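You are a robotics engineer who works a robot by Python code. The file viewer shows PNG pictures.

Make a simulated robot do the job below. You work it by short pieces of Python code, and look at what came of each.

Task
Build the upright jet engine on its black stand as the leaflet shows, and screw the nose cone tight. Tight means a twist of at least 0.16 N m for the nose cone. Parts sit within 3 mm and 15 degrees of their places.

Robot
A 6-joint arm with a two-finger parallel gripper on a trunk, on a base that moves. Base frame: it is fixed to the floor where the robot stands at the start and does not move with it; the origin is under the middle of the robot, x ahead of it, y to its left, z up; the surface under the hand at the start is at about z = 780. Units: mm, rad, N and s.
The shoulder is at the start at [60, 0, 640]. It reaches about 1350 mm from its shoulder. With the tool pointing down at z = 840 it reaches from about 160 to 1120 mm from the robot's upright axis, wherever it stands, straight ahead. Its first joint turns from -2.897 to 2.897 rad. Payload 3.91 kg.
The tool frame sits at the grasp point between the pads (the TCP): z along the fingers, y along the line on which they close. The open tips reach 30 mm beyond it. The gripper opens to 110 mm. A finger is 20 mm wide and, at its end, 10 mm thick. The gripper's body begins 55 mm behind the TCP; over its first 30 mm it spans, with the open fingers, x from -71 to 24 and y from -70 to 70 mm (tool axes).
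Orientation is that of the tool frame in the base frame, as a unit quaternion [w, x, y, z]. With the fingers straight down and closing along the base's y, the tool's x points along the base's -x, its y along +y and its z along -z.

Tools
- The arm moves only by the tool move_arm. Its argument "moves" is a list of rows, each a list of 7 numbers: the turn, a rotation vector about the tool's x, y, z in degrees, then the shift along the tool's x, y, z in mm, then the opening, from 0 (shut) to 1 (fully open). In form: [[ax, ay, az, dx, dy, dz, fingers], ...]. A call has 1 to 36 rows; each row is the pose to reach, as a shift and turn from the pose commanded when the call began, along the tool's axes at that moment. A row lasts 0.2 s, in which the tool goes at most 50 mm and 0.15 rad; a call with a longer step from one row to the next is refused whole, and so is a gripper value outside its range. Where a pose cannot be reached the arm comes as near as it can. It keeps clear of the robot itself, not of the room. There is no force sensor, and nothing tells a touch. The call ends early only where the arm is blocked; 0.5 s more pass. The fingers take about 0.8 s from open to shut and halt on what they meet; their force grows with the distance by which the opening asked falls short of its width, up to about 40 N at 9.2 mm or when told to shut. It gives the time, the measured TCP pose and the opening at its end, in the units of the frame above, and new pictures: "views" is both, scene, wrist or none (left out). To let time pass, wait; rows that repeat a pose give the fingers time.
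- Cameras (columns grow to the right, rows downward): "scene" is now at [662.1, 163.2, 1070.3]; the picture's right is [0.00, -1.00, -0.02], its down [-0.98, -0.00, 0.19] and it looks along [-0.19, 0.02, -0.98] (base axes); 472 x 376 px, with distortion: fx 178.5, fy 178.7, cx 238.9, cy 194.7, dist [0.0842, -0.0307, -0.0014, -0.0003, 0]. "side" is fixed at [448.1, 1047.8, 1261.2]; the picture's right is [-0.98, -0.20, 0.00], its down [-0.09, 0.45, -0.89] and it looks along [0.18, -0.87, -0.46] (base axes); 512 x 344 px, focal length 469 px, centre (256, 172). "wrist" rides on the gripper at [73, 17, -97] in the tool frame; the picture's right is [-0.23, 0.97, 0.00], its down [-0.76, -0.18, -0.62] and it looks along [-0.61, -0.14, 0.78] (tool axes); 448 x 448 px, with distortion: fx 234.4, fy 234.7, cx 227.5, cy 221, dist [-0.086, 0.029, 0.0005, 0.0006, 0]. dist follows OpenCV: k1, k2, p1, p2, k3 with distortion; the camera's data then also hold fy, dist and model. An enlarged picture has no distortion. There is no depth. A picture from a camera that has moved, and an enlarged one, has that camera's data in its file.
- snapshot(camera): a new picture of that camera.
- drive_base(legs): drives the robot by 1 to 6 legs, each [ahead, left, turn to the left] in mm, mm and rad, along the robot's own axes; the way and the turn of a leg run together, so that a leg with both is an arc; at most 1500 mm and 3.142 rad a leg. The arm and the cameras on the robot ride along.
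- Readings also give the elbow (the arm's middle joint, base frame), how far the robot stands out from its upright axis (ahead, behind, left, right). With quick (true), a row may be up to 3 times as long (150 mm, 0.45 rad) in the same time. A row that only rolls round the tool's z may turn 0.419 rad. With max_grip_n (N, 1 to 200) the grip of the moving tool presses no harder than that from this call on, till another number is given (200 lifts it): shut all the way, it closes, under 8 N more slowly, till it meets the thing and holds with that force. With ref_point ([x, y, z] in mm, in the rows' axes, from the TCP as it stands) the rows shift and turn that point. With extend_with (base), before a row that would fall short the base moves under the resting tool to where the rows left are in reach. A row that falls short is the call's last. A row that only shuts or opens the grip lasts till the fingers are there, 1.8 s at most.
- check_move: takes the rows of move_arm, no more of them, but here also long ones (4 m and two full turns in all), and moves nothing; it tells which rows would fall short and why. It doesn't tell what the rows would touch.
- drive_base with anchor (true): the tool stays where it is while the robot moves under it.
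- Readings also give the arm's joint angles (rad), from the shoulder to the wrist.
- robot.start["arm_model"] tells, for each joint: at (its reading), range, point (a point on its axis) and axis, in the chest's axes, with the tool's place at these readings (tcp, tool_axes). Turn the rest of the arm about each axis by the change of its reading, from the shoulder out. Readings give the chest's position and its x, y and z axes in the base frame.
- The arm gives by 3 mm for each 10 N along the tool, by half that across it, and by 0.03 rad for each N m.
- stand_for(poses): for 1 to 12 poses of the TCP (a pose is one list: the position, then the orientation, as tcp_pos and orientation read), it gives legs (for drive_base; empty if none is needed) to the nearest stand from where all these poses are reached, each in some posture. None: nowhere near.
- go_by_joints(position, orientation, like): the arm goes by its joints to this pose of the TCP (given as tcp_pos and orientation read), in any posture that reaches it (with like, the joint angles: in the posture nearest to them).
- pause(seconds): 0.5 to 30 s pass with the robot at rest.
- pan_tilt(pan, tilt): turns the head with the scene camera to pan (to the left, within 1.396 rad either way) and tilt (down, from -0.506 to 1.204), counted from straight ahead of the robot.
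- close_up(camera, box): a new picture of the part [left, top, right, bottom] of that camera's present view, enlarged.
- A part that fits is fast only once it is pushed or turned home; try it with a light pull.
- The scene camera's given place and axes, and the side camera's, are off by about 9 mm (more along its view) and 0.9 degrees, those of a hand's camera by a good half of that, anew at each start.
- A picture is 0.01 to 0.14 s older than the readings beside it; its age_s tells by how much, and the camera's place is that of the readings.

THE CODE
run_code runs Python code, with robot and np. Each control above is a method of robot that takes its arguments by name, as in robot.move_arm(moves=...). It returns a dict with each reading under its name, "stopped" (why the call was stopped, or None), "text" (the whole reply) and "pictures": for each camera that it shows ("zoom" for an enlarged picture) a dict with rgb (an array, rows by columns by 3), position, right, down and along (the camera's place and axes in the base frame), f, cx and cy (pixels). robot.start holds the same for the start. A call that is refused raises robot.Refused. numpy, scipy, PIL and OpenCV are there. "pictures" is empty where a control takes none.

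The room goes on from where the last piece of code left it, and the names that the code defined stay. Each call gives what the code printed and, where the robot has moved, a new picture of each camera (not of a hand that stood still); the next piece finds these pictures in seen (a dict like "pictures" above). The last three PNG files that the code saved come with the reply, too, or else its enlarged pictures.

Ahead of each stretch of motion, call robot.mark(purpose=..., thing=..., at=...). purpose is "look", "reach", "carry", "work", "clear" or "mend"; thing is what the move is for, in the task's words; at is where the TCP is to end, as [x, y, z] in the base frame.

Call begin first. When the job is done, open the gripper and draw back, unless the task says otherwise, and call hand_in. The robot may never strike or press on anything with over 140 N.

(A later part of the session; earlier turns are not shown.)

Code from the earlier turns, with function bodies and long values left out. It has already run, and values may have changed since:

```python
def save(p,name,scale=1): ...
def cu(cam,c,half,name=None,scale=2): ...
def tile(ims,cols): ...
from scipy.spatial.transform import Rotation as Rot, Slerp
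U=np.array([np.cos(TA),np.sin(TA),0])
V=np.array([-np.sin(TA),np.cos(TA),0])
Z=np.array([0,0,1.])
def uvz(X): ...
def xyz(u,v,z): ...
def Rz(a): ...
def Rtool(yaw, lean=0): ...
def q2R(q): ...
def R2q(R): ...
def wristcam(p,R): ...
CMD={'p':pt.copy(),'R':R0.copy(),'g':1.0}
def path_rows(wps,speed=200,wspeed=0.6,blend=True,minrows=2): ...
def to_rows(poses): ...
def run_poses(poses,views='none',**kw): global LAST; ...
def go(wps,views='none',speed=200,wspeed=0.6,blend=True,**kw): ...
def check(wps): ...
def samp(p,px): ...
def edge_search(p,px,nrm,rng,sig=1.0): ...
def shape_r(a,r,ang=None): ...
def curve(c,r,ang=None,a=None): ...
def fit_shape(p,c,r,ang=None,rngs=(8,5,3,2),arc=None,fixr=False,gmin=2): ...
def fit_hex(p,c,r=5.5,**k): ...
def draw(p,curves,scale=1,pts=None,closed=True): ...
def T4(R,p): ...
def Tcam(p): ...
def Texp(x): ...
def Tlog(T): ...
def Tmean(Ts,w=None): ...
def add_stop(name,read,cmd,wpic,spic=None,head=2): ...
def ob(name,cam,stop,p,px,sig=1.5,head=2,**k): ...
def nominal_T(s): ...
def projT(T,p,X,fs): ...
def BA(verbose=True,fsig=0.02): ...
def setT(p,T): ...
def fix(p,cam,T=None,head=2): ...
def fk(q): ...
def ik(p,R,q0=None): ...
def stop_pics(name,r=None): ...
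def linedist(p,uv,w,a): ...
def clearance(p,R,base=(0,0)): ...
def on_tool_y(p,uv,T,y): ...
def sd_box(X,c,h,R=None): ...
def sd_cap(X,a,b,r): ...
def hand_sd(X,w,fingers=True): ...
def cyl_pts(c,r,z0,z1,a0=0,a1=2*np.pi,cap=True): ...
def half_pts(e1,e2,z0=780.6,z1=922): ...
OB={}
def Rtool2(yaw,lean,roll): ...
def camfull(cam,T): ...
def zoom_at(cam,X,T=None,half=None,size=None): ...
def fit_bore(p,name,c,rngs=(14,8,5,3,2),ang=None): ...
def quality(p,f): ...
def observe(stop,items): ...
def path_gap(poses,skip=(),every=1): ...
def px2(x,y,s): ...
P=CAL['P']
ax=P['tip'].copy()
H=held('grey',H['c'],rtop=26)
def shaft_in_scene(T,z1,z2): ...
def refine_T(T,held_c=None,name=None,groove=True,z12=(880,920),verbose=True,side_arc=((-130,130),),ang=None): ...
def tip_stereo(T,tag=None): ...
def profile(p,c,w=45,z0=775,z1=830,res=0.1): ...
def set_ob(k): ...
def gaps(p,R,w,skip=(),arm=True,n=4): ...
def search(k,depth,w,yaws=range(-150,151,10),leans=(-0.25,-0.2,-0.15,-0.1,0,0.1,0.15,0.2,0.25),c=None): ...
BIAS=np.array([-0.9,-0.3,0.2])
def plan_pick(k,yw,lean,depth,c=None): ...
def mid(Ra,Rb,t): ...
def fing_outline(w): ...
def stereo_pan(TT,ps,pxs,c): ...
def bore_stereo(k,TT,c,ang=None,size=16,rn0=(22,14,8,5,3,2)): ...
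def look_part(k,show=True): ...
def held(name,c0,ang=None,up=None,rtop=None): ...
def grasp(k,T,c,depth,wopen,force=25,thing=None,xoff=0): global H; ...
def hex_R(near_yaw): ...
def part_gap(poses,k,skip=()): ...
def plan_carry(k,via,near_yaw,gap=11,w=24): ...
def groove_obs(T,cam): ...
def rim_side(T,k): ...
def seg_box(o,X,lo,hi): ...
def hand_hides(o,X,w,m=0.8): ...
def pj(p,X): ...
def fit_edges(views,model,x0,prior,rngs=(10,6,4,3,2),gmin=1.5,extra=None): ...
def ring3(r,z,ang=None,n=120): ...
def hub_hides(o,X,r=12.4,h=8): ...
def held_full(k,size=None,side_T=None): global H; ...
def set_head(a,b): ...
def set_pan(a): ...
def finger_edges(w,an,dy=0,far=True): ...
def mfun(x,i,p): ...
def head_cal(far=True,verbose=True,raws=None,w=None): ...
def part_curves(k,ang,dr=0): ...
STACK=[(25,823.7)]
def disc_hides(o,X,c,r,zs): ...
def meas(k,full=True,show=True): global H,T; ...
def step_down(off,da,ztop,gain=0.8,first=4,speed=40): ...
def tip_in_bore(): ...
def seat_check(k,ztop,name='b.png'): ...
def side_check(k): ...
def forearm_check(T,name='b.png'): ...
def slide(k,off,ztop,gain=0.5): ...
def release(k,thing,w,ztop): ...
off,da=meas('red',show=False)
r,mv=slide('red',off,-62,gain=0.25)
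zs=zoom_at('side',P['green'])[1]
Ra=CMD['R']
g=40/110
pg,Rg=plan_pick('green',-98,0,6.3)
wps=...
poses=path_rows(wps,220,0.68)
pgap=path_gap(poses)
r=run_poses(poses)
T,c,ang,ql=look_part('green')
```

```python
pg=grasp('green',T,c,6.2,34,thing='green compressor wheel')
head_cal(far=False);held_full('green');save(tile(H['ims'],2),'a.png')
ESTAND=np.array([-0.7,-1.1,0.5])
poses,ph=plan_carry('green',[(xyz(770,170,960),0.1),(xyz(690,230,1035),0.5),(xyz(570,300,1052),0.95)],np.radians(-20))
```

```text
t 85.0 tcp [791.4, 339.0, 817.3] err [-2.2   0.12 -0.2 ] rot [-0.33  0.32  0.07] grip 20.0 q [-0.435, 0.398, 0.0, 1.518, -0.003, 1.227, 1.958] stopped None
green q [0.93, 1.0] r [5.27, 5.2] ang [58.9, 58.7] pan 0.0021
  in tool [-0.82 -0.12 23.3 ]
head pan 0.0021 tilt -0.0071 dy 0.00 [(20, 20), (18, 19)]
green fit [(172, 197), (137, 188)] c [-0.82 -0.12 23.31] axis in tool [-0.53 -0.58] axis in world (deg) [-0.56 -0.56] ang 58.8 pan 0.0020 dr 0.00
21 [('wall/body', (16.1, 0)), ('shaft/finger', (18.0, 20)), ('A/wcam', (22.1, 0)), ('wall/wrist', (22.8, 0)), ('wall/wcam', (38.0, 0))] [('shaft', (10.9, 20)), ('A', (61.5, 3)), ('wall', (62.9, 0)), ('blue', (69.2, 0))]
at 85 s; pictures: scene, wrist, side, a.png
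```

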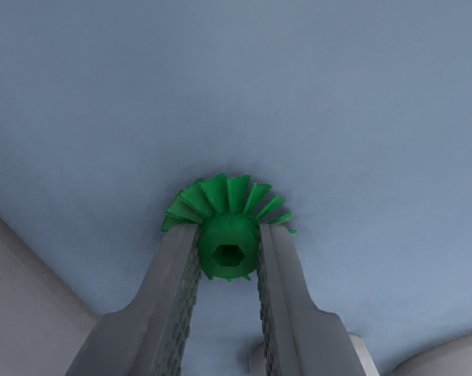

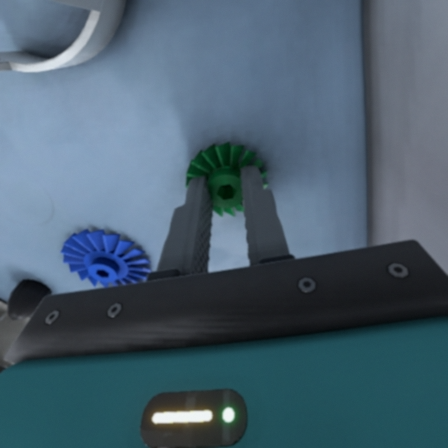

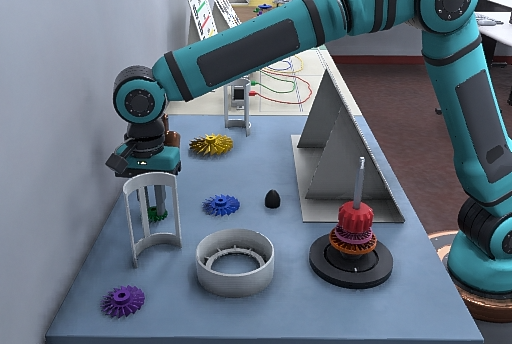

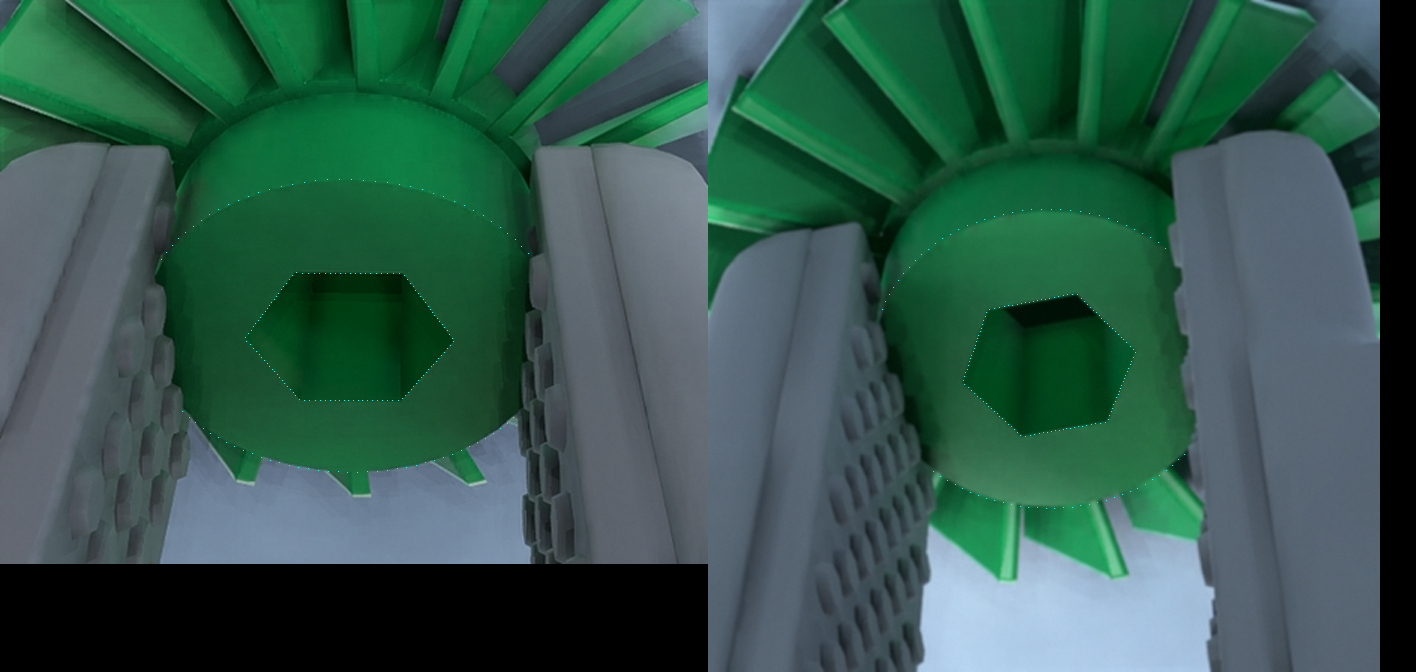

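```python
poses,ph=plan_carry('green',[(xyz(770,170,960),0.15),(xyz(690,230,1035),0.55),(xyz(570,300,1052),0.95)],np.radians(40))
robot.mark(purpose='carry',thing='green compressor wheel',at=(ph-Z*97).tolist())
r=run_poses(poses)
head_cal(far=False)
off,da=meas('green')
```

```text
27 [('wall/body', (16.1, 0)), ('shaft/finger', (18.4, 26)), ('A/wcam', (22.1, 0)), ('wall/wrist', (22.8, 0)), ('wall/wcam', (38.0, 0))] [('shaft', (11.0, 26)), ('A', (61.5, 3)), ('wall', (62.9, 0)), ('blue', (69.2, 0))]
t 90.8 tcp [416.6, 406.4, 1019.7] err [-1.5  -0.75  0.28] rot [0.07 0.15 0.08] grip 19.9 q [-0.852, -0.098, 0.0, 1.768, 0.002, 1.47, 0.124] stopped None
head pan 0.0020 tilt -0.0039 dy 0.00 [(2, 3), (6, 11)]
green q [1.0, 0.86] r [5.32, 5.24] ang [58.8, 58.7] pan -0.0027
  in tool [-0.76 -0.1  23.16]
green fit [(193, 194), (174, 179)] c [-0.75 -0.11 23.17] axis in tool [-1.58 -0.53] axis in world (deg) [1.53 0.65] ang 58.8 pan -0.0026 dr 0.00
   [(26, 60), (129, 129), (86, 90)] head [-2.61  1.09] true-cmd [-1.45 -1.35  0.09] [-0.02  0.18  0.09] vs readings [-0.36 -1.15  0.08]
   bore top - tip [-0.87 -0.29 24.73] hex error 0.1 deg tilt [1.71 0.67]
at 91 s; pictures: scene, wrist, side, a.png
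```

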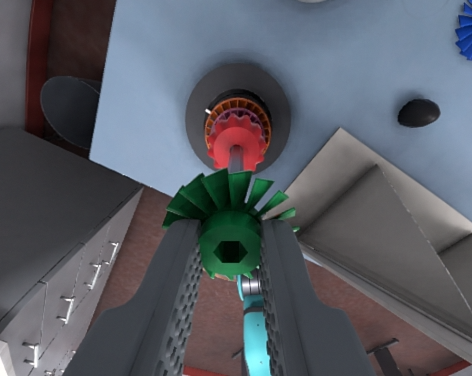

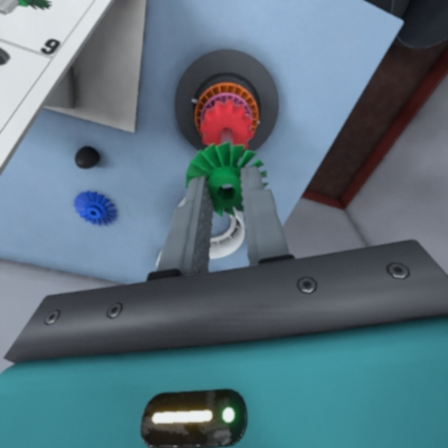

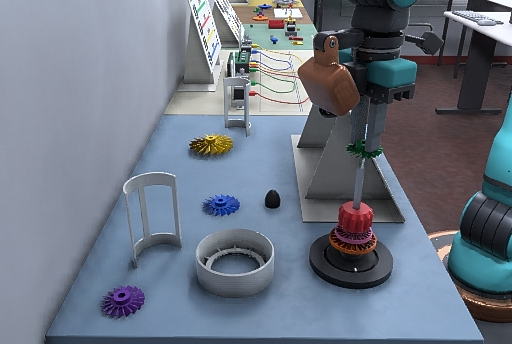

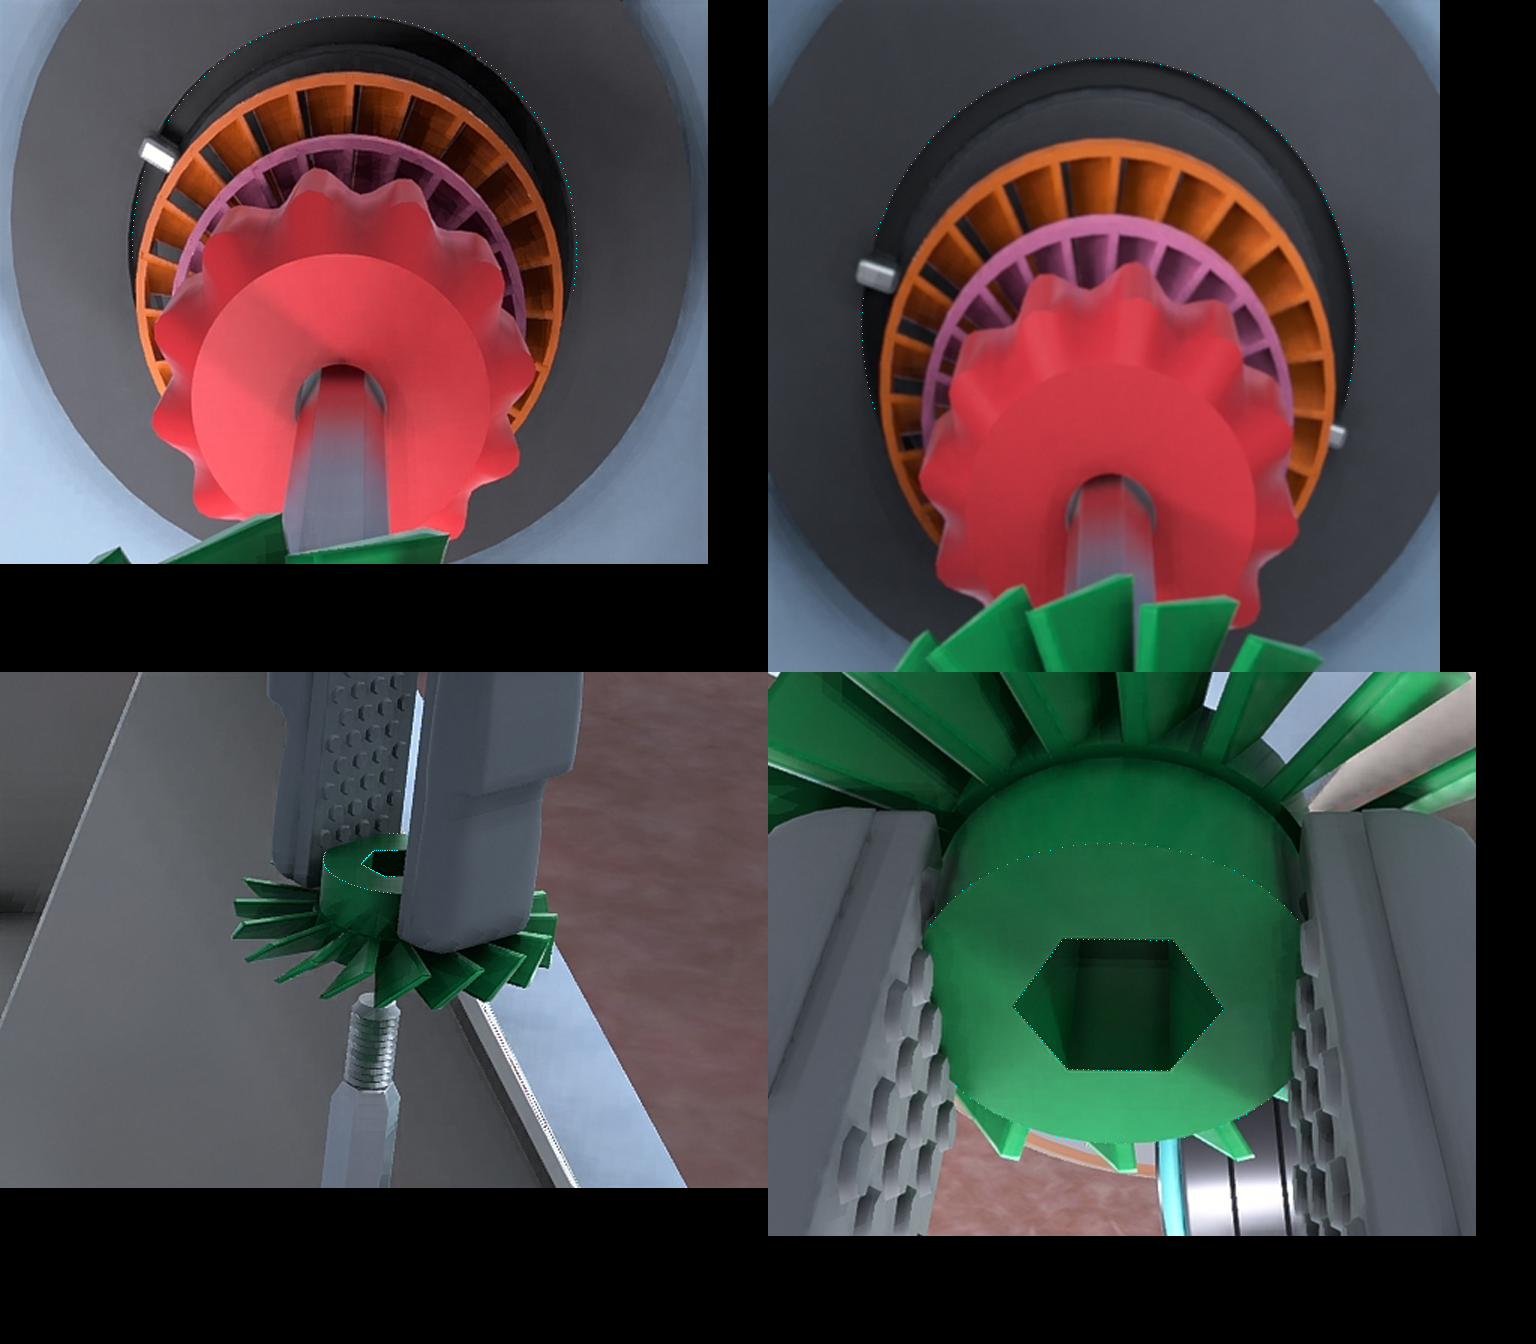

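```python
def step_down(off,da,ztop,gain=0.7,first=4,speed=40,level=0.6):
    R=Rz(-da)@CMD['R'] if abs(da)>0.015 else CMD['R']
    up=T[:3,:3]@H['G'][:,2]
    if np.degrees(np.hypot(*up[:2]))>level: R=Rot.from_rotvec(np.cross(up,Z)).as_matrix()@R
    p1=CMD['p']-gain*off*[1,1,0]+(CMD['R']-R)@H['c'];dz=off[2]-ztop
    return go([(p1-Z*min(first,dz/2),R,0,max(6,first*4)),(p1-Z*dz,R,0,speed)])
r=step_down(off,da,0.5,gain=0.5)
off,da=meas('green')
```

```text
t 92.5 tcp [417.6, 406.2, 994.2] err [-0.25 -0.82 -0.95] rot [-0.03 -0.01  0.08] grip 19.9 q [-0.859, -0.106, 0.0, 1.82, -0.016, 1.398, 0.134] stopped None
green q [0.98, 0.47] r [5.26, 5.24] ang [59.0, 57.9] pan -0.0084
  in tool [-0.8   0.8  23.14]
green fit [(190, 192), (170, 177)] c [-0.78 -0.1  23.14] axis in tool [-1.52 -0.51] axis in world (deg) [-0.23 -0.05] ang 58.9 pan -0.0027 dr 0.00
   [(30, 69), (127, 127), (73, 81)] head [-2.65  1.11] true-cmd [-1.72 -1.87  0.  ] [-0.11  0.06  0.07] vs readings [-0.94 -0.92  0.17]
   bore top - tip [-0.65 -0.67  0.43] hex error 0.1 deg tilt [-0.17  0.06]
at 92 s; pictures: scene, wrist, side, a.png
```

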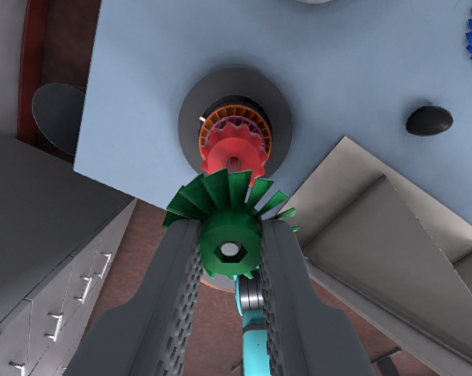

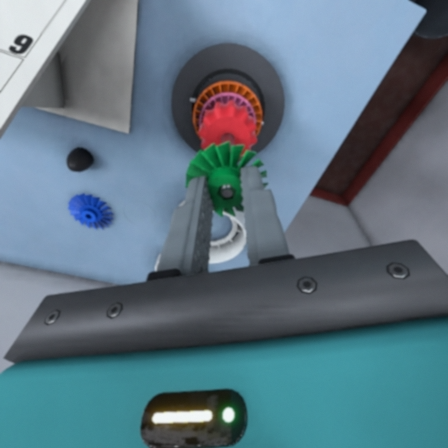

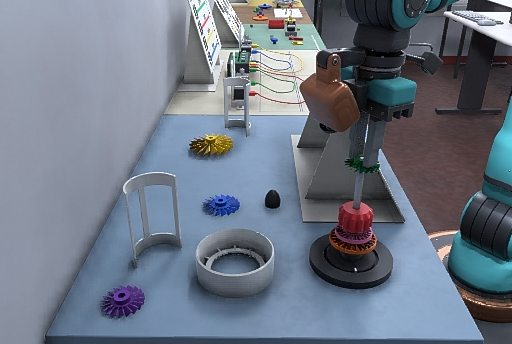

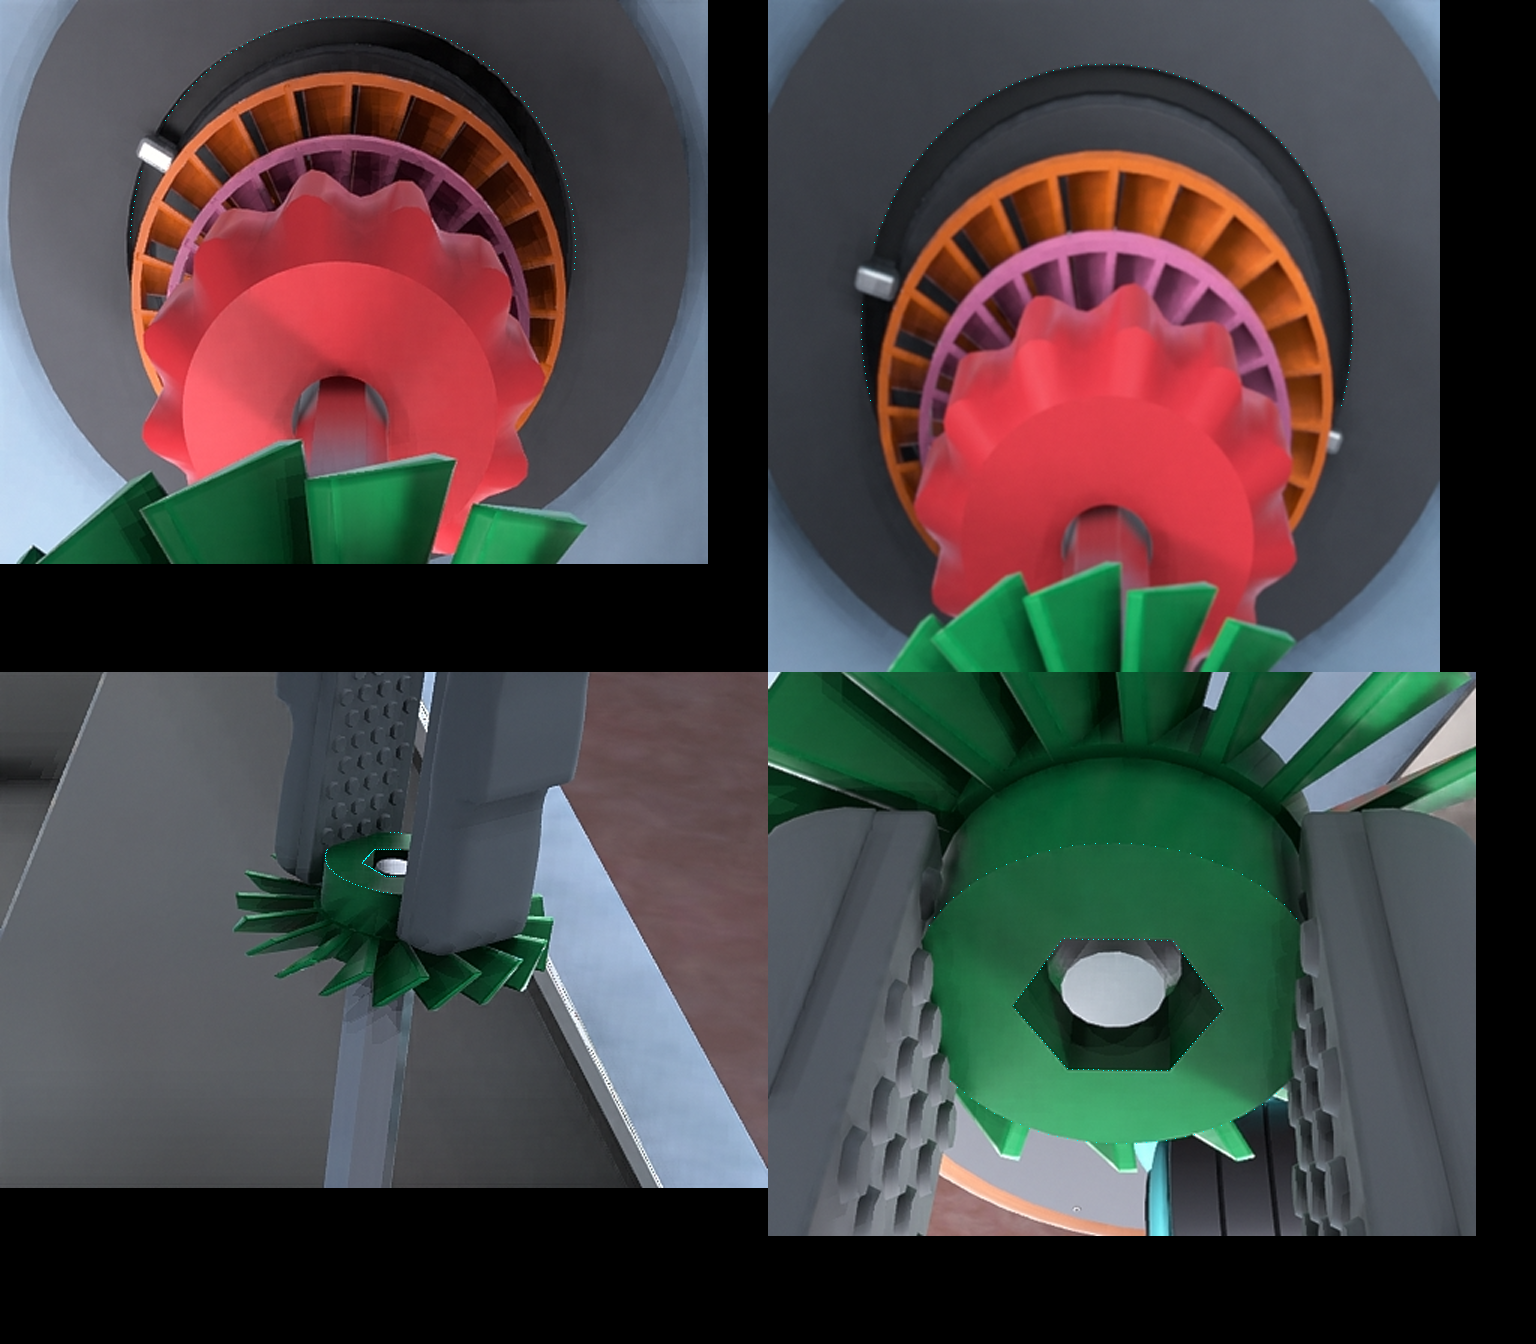

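```python
r,mv=slide('green',off,-71.6,gain=0.85)
if not r['stopped'] and mv<1: release('green','green compressor wheel',34,899.4)
```

```text
t 95.0 tcp [417.7, 406.4, 922.7] err [-0.7  -1.19 -0.42] rot [-0.07  0.1   0.08] grip 19.9 q [-0.859, -0.089, 0.0, 1.936, -0.016, 1.265, 0.136] stopped None
green fit [(100, 121), (108, 120)] c [-0.7  -0.06 23.15] axis in tool [-1.88 -1.18] axis in world (deg) [ 0.48 -0.31] ang 59.0 pan -0.0025 dr 0.00
moved in the grip [0.08 0.04 0.01]
t 95.5 tcp [417.8, 406.7, 922.3] err [-0.6  -0.89 -0.82] rot [-0.07  0.1   0.08] grip 34.1 q [-0.859, -0.087, 0.0, 1.936, -0.016, 1.265, 0.136] stopped None
green top at 899.4 (expected 899.4), sideways -0.1 [(109, 117)]
at 96 s; pictures: scene, wrist, side, b.png
```

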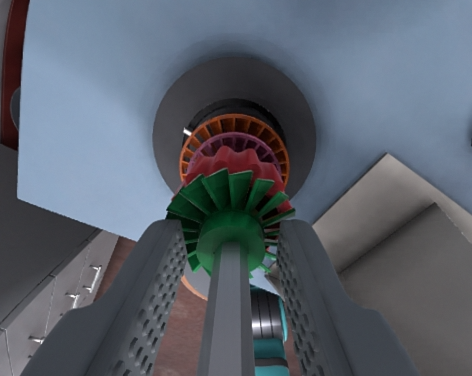

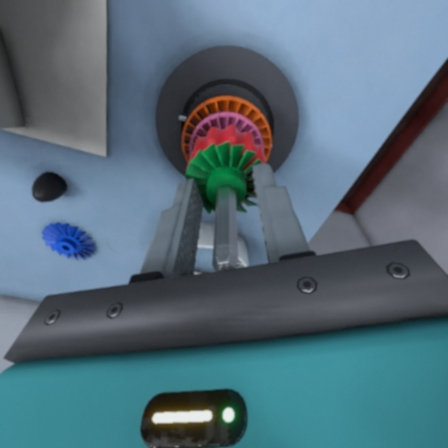

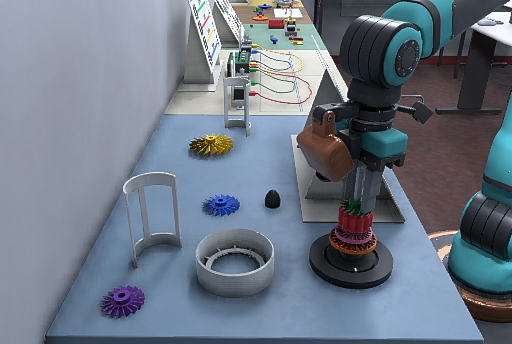

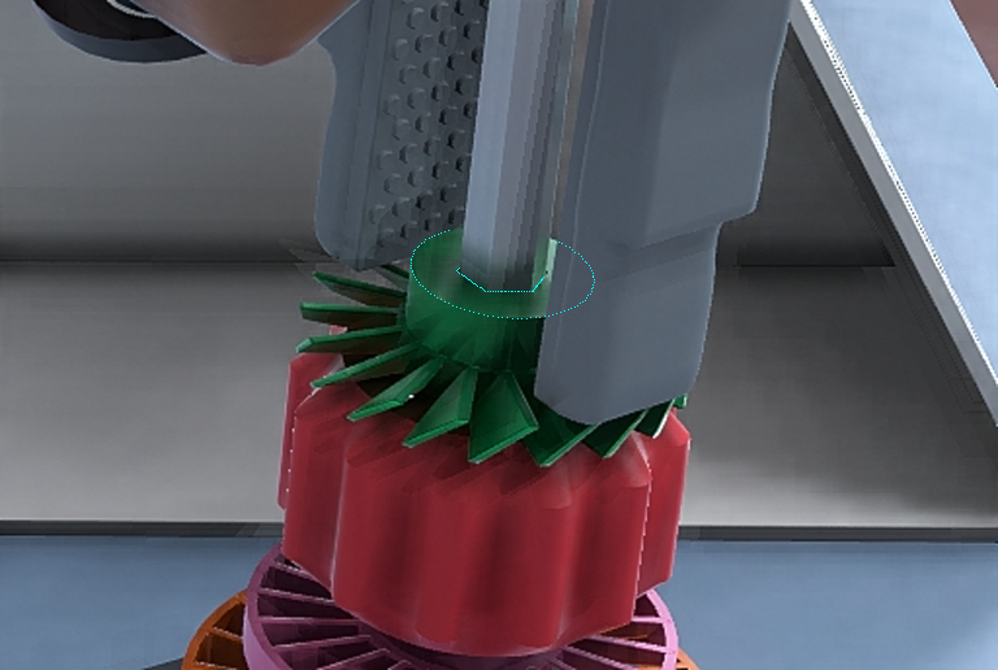

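```python
OB['stack']=np.vstack([cyl_pts(ax,37.5,793,838),cyl_pts(ax,29,838,891.5),cyl_pts(ax,12,891,899.5)])
side_check('purple')
for yw,l in[(88.5,-0.15),(88.5,-0.2),(88.5,-0.25),(82,-0.15),(82,-0.2),(78,-0.1),(148.5,-0.1),(142,0),(75,0)]:
    p,R=plan_pick('purple',yw,l,5.5);print(yw,l,gaps(p,R,40,skip=('purple',)))
```

```text
purple side check: moved [-0.01  0.01  0.  ] q 1.00 39.560240297467104
88.5 -0.15 {'A/wcam': 8.8, 'wall/body': 21.7, 'wall/wrist': 25.9, 'leaflet/forearm': 47.3}
88.5 -0.2 {'A/wcam': 15.0, 'wall/body': 21.6, 'wall/wrist': 25.6, 'leaflet/forearm': 48.5}
88.5 -0.25 {'wall/body': 21.4, 'A/wcam': 21.7, 'wall/wrist': 25.3, 'leaflet/forearm': 49.8}
82 -0.15 {'A/wcam': 14.9, 'wall/body': 17.4, 'wall/wrist': 21.9, 'wall/head': 38.5}
82 -0.2 {'wall/body': 16.6, 'A/wcam': 20.1, 'wall/wrist': 20.3, 'wall/head': 37.8}
78 -0.1 {'A/wcam': 15.3, 'wall/body': 16.6, 'wall/wrist': 22.0, 'wall/head': 31.8}
148.5 -0.1 {'A/body': 24.3, 'wall/wcam': 26.1, 'A/wcam': 34.6, 'A/finger': 41.9}
142 0 {'wall/wcam': 21.4, 'A/body': 23.1, 'wall/wrist': 26.9, 'wall/body': 30.8}
75 0 {'A/wcam': 16.7, 'wall/body': 19.0, 'wall/wrist': 26.9, 'wall/head': 29.3}
at 96 s; pictures: 451_zoom.png
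```

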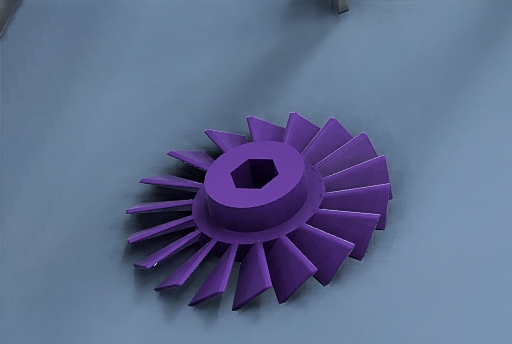

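```python
pg,Rg=plan_pick('purple',80,-0.13,5.6);Ra=CMD['R'];g=40/110
wps=[(CMD['p']+Z*85+U*8+V*5,Ra,0.36,160),(xyz(650,385,1025),mid(Ra,Rg,0.6),g),(xyz(810,425,950),Rg,g),(pg+Z*55-BIAS+V*4-U*5,Rg,g,130),(pg+Z*18-BIAS,Rg,g,70)]
poses=path_rows(wps,220,0.68);pgap=path_gap(poses);print(len(poses),pgap,gaps(pg,Rg,40,skip=('purple',)))
assert min(v[0] for k,v in pgap if not k.startswith('stack'))>9
robot.mark(purpose='reach',thing='purple compressor wheel',at=pg.tolist())
r=run_poses(poses)
head_cal()
T,c,ang,ql=look_part('purple')
```

```text
19 [('stack/finger', (5.5, 0)), ('shaft/finger', (10.7, 0)), ('purple/finger', (13.9, 18)), ('shaft/body', (14.4, 0)), ('wall/body', (15.8, 18))] {'A/wcam': 15.2, 'wall/body': 16.7, 'wall/wrist': 21.5, 'wall/head': 35.0}
t 99.7 tcp [744.4, 573.6, 836.1] err [-2.31 -0.52  0.63] rot [-0.18  0.36 -0.14] grip 39.0 q [-0.721, 0.574, 0.0, 1.204, -0.101, 1.447, -0.845] stopped None
head pan -0.0078 tilt -0.0011 dy 0.28 [(40, 40), (20, 20)]
purple q [1.0, 1.0] r [5.25, 5.23] ang [39.3, 38.7] pan -0.0071
  seen - model [-0.01  1.13 -0.15] in tool [-3.02 -0.5  42.4 ]
at 100 s; pictures: scene, wrist, side, a.png
```

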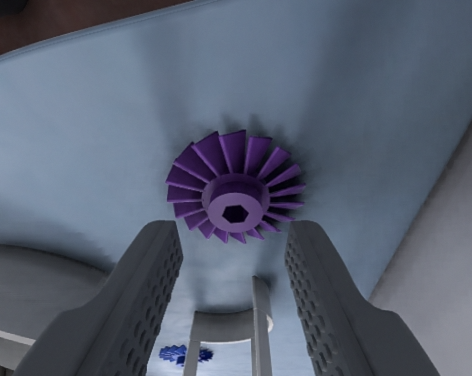

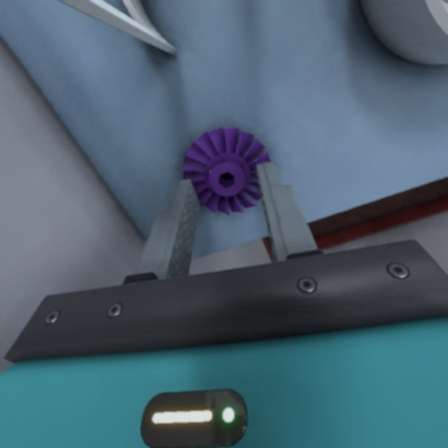

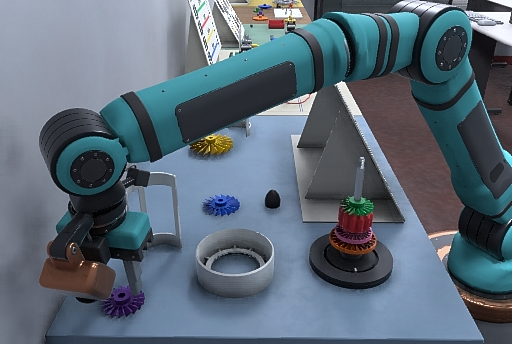

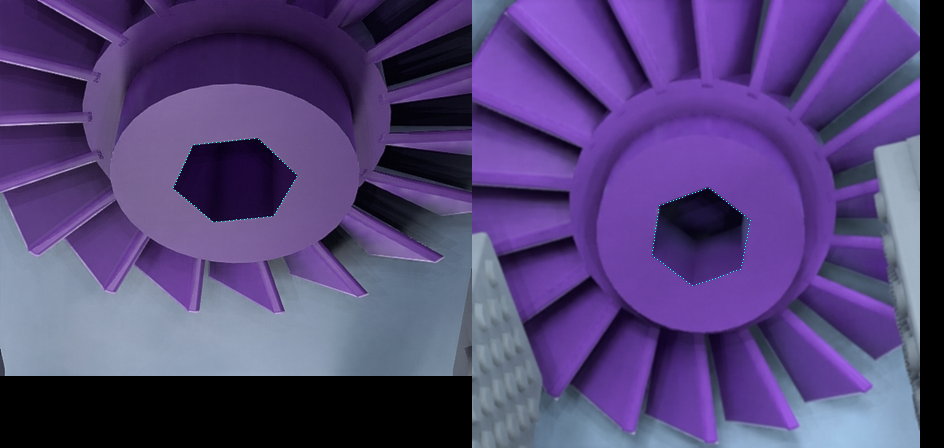

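```python
pg=grasp('purple',T,c,5.5,34,thing='purple compressor wheel',xoff=-1)
head_cal(far=False);held_full('purple');save(tile(H['ims'],2),'a.png')
ESTAND=np.array([-0.8,-1.3,0.4])
poses,ph=plan_carry('purple',[(xyz(815,428,950),0.03),(xyz(700,400,1035),0.5),(xyz(570,340,1052),0.95)],np.radians(40))
```

```text
t 102.2 tcp [745.7, 573.6, 818.3] err [-1.51 -0.92  0.89] rot [-0.01 -0.11  0.05] grip 20.2 q [-0.721, 0.579, 0.0, 1.23, -0.101, 1.414, -0.841] stopped None
purple q [1.0, 1.0] r [5.22, 5.26] ang [59.0, 58.8] pan -0.0078
  in tool [-2.06 -0.09 23.58]
head pan -0.0078 tilt -0.0002 dy 0.00 [(0, 20), (20, 20)]
purple fit [(229, 231), (191, 204)] c [-1.97 -0.07 23.48] axis in tool [ 7.92 -0.2 ] axis in world (deg) [ 0.21 -0.49] ang 58.8 pan -0.0080 dr -0.10
19 [('wall/body', (15.2, 0)), ('A/wcam', (16.0, 0)), ('shaft/finger', (18.5, 18)), ('wall/wrist', (20.0, 0)), ('wall/head', (33.5, 0))] [('shaft', (10.9, 18)), ('A', (50.4, 0)), ('wall', (58.9, 0)), ('ring', (78.9, 2))]
at 102 s; pictures: scene, wrist, side, a.png
```

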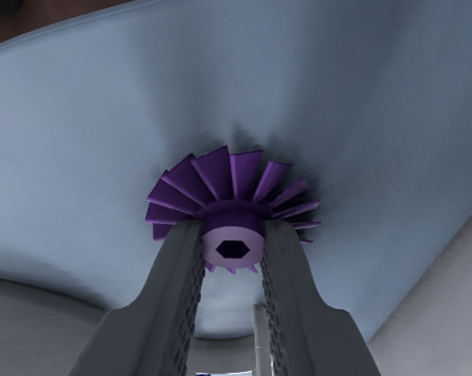

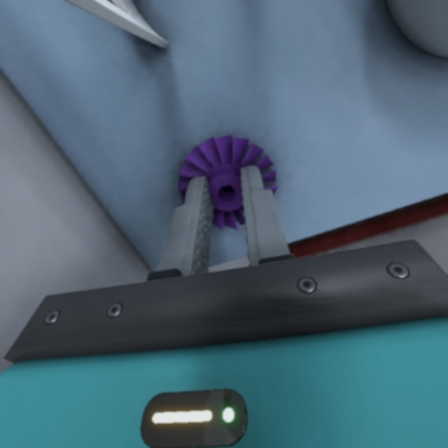

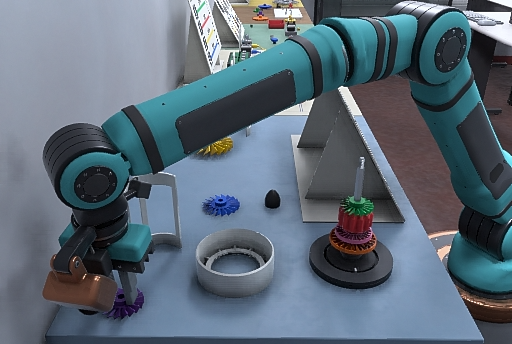

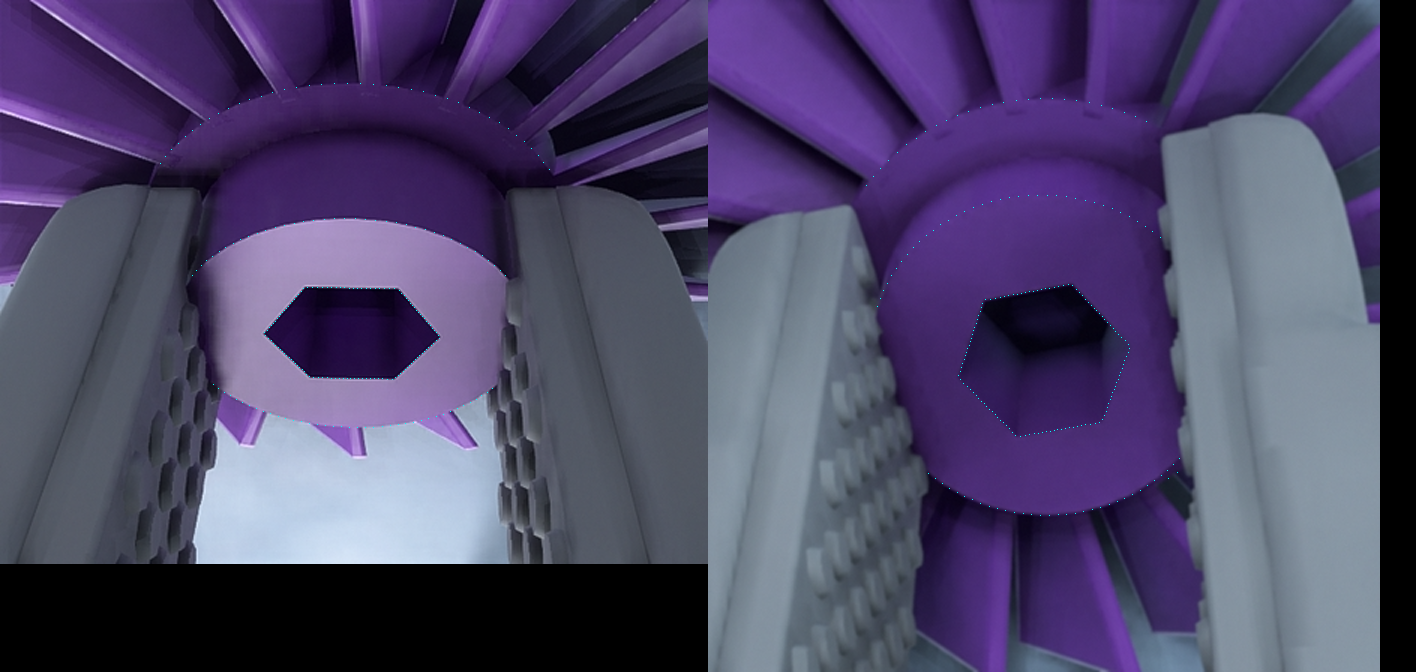

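```python
robot.mark(purpose='carry',thing='purple compressor wheel',at=(ph-Z*83).tolist())
r=run_poses(poses)
head_cal(far=False)
off,da=meas('purple')
```

```text
t 106.4 tcp [417.9, 407.7, 1020.6] err [-1.77 -0.88  0.86] rot [ 0.05  0.18 -0.01] grip 20.2 q [-0.845, -0.049, 0.0, 1.721, 0.019, 1.597, 0.12] stopped None
head pan -0.0080 tilt 0.0013 dy 0.00 [(3, 5), (20, 20)]
purple q [1.0, 0.97] r [5.28, 5.27] ang [58.7, 58.7] pan -0.0028
  in tool [-1.96 -0.05 23.42]
purple fit [(228, 232), (196, 203)] c [-1.97 -0.05 23.42] axis in tool [7.71 0.08] axis in world (deg) [-0.27 -0.13] ang 58.7 pan -0.0026 dr -0.09
   [(19, 40), (127, 127), (118, 125)] head [-2.62  1.27] true-cmd [-1.63 -1.26  0.11] [ 0.04  0.27 -0.03] vs readings [ 0.09 -0.17 -0.41]
   bore top - tip [-0.94  0.08 24.77] hex error -0.2 deg tilt [ 0.   -0.17]
at 106 s; pictures: scene, wrist, side, a.png
```

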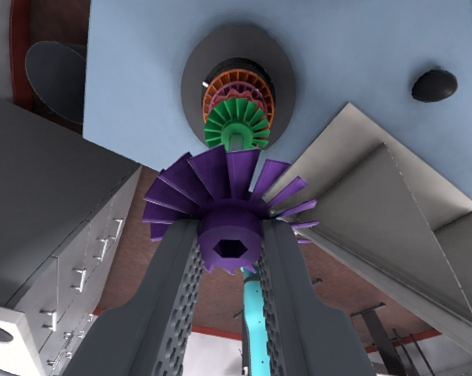

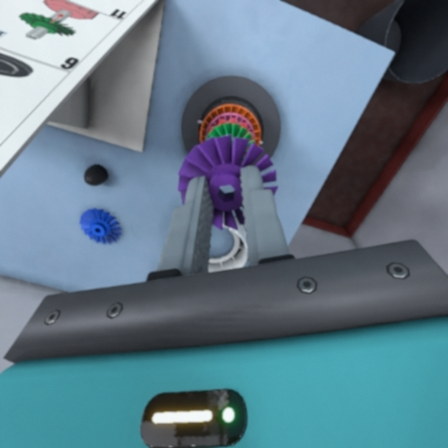

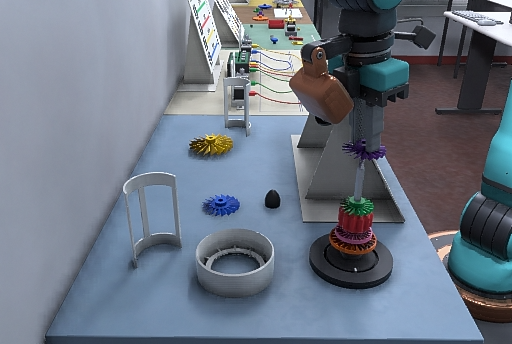

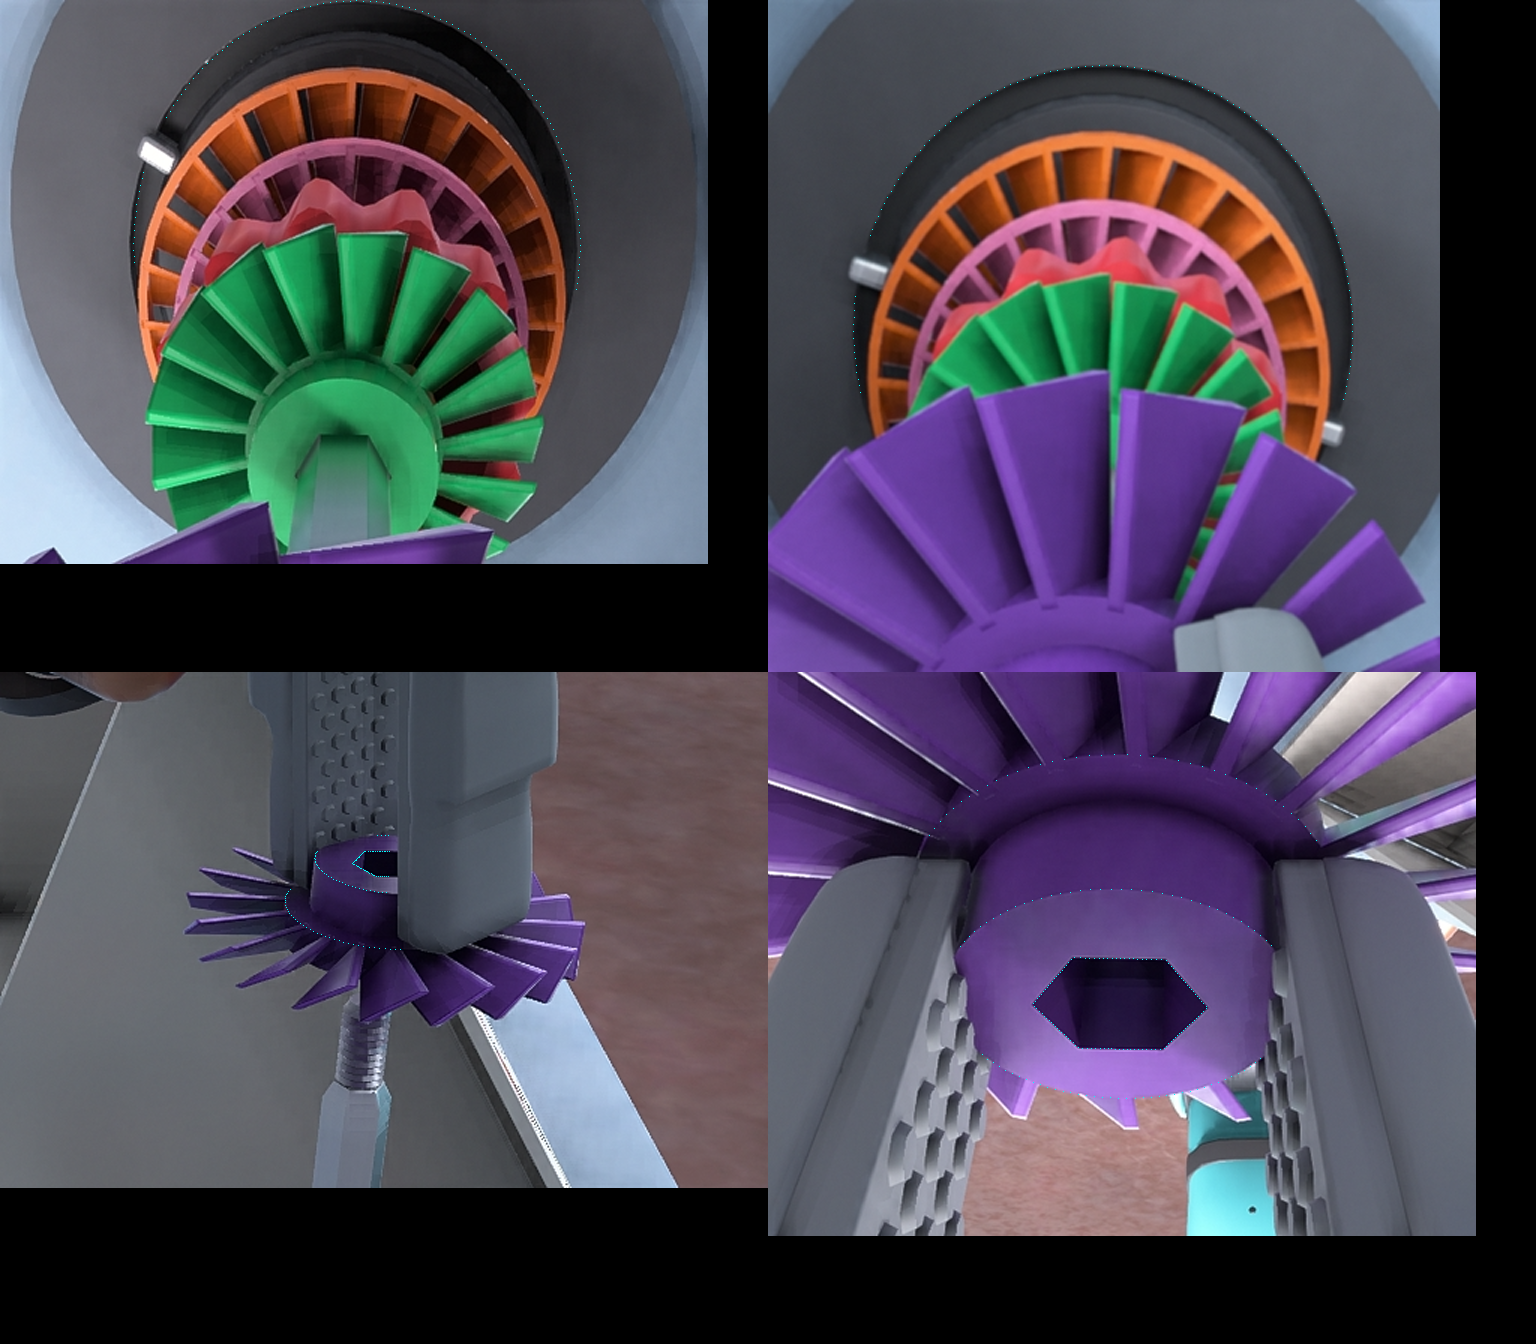

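```python
ER=np.array([ax[0]-61,ax[1],0]);ER/=np.linalg.norm(ER);ET=np.cross(Z,ER)
def weigh(off,gr=0.85,gt=0.4): return ER*(off@ER)*gr+ET*(off@ET)*gt+Z*off[2]
r=step_down(weigh(off),da,0.5,gain=1)
off,da=meas('purple',show=False);save(H['ims'][0],'a.png');print(off@ER,off@ET)
```

```text
t 107.9 tcp [418.5, 407.1, 995.9] err [-1.71 -1.63  0.43] rot [ 0.05  0.18 -0.01] grip 20.2 q [-0.845, -0.045, 0.0, 1.761, 0.019, 1.555, 0.119] stopped None
purple q [1.0, 0.92] r [5.27, 5.25] ang [58.8, 58.6] pan -0.0025
  in tool [-2.02 -0.08 23.46]
purple fit [(226, 231), (189, 201)] c [-2.02 -0.07 23.47] axis in tool [7.66 0.06] axis in world (deg) [-0.21 -0.11] ang 58.8 pan -0.0025 dr -0.08
   [(15, 65), (125, 125), (106, 124)] head [-2.53  0.88] true-cmd [-1.58 -0.92  0.96] [0.06 0.25 0.01] vs readings [-0.41 -0.44  0.4 ]
   bore top - tip [-0.3   0.59  1.29] hex error -0.1 deg tilt [ 0.04 -0.17]
0.24350381469318075 0.6150705069810295
at 108 s; pictures: scene, wrist, side, a.png
```

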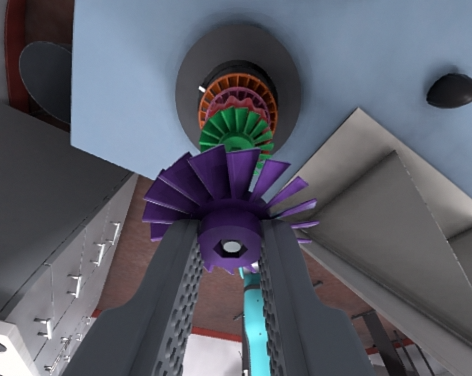

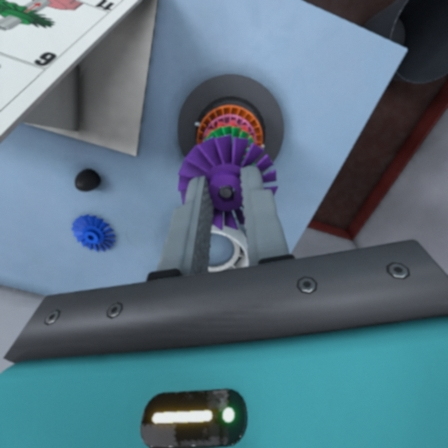

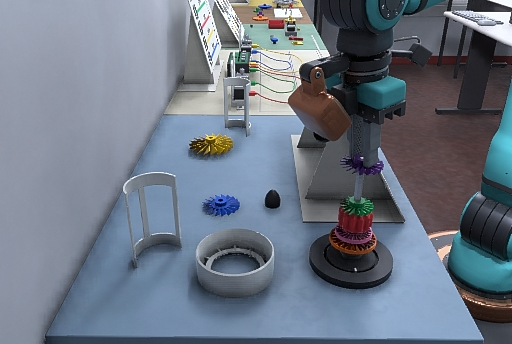

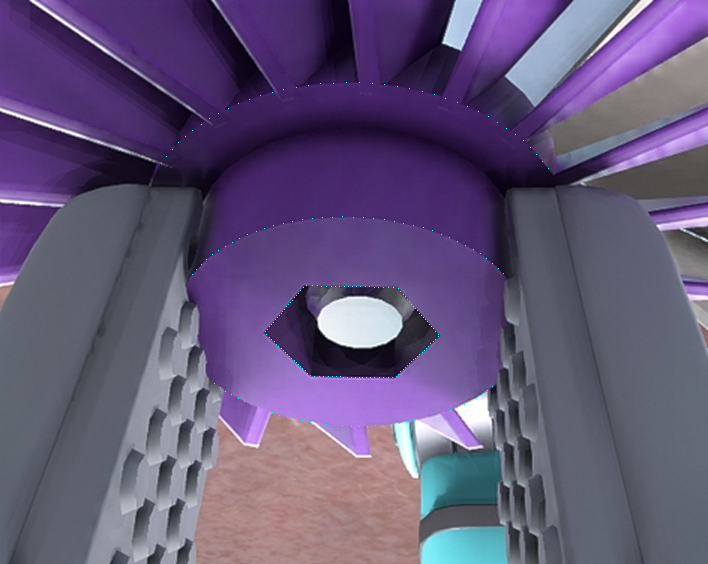

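```python
r,mv=slide('purple',weigh(off,0.5,0.7),-57.8,gain=1)
if not r['stopped'] and mv<1: release('purple','purple compressor wheel',34,913.4)
```

```text
t 110.3 tcp [420.0, 406.7, 937.8] err [-0.45 -1.66  1.42] rot [0.19 0.47 0.07] grip 20.2 q [-0.841, -0.033, 0.0, 1.857, 0.021, 1.449, 0.113] stopped None
purple fit [(145, 174), (103, 144)] c [-2.03 -0.12 23.45] axis in tool [7.85 0.06] axis in world (deg) [-0.36 -0.24] ang 58.8 pan -0.0021 dr -0.05
moved in the grip [-0.01 -0.05 -0.03]
t 111.0 tcp [420.4, 407.2, 937.3] err [-0.05 -1.16  0.92] rot [-0.17  0.09 -0.11] grip 34.4 q [-0.845, -0.031, 0.0, 1.855, 0.014, 1.449, 0.119] stopped None
purple top at 913.2 (expected 913.4), sideways 0.1 [(155, 177)]
at 111 s; pictures: scene, wrist, side, b.png
```

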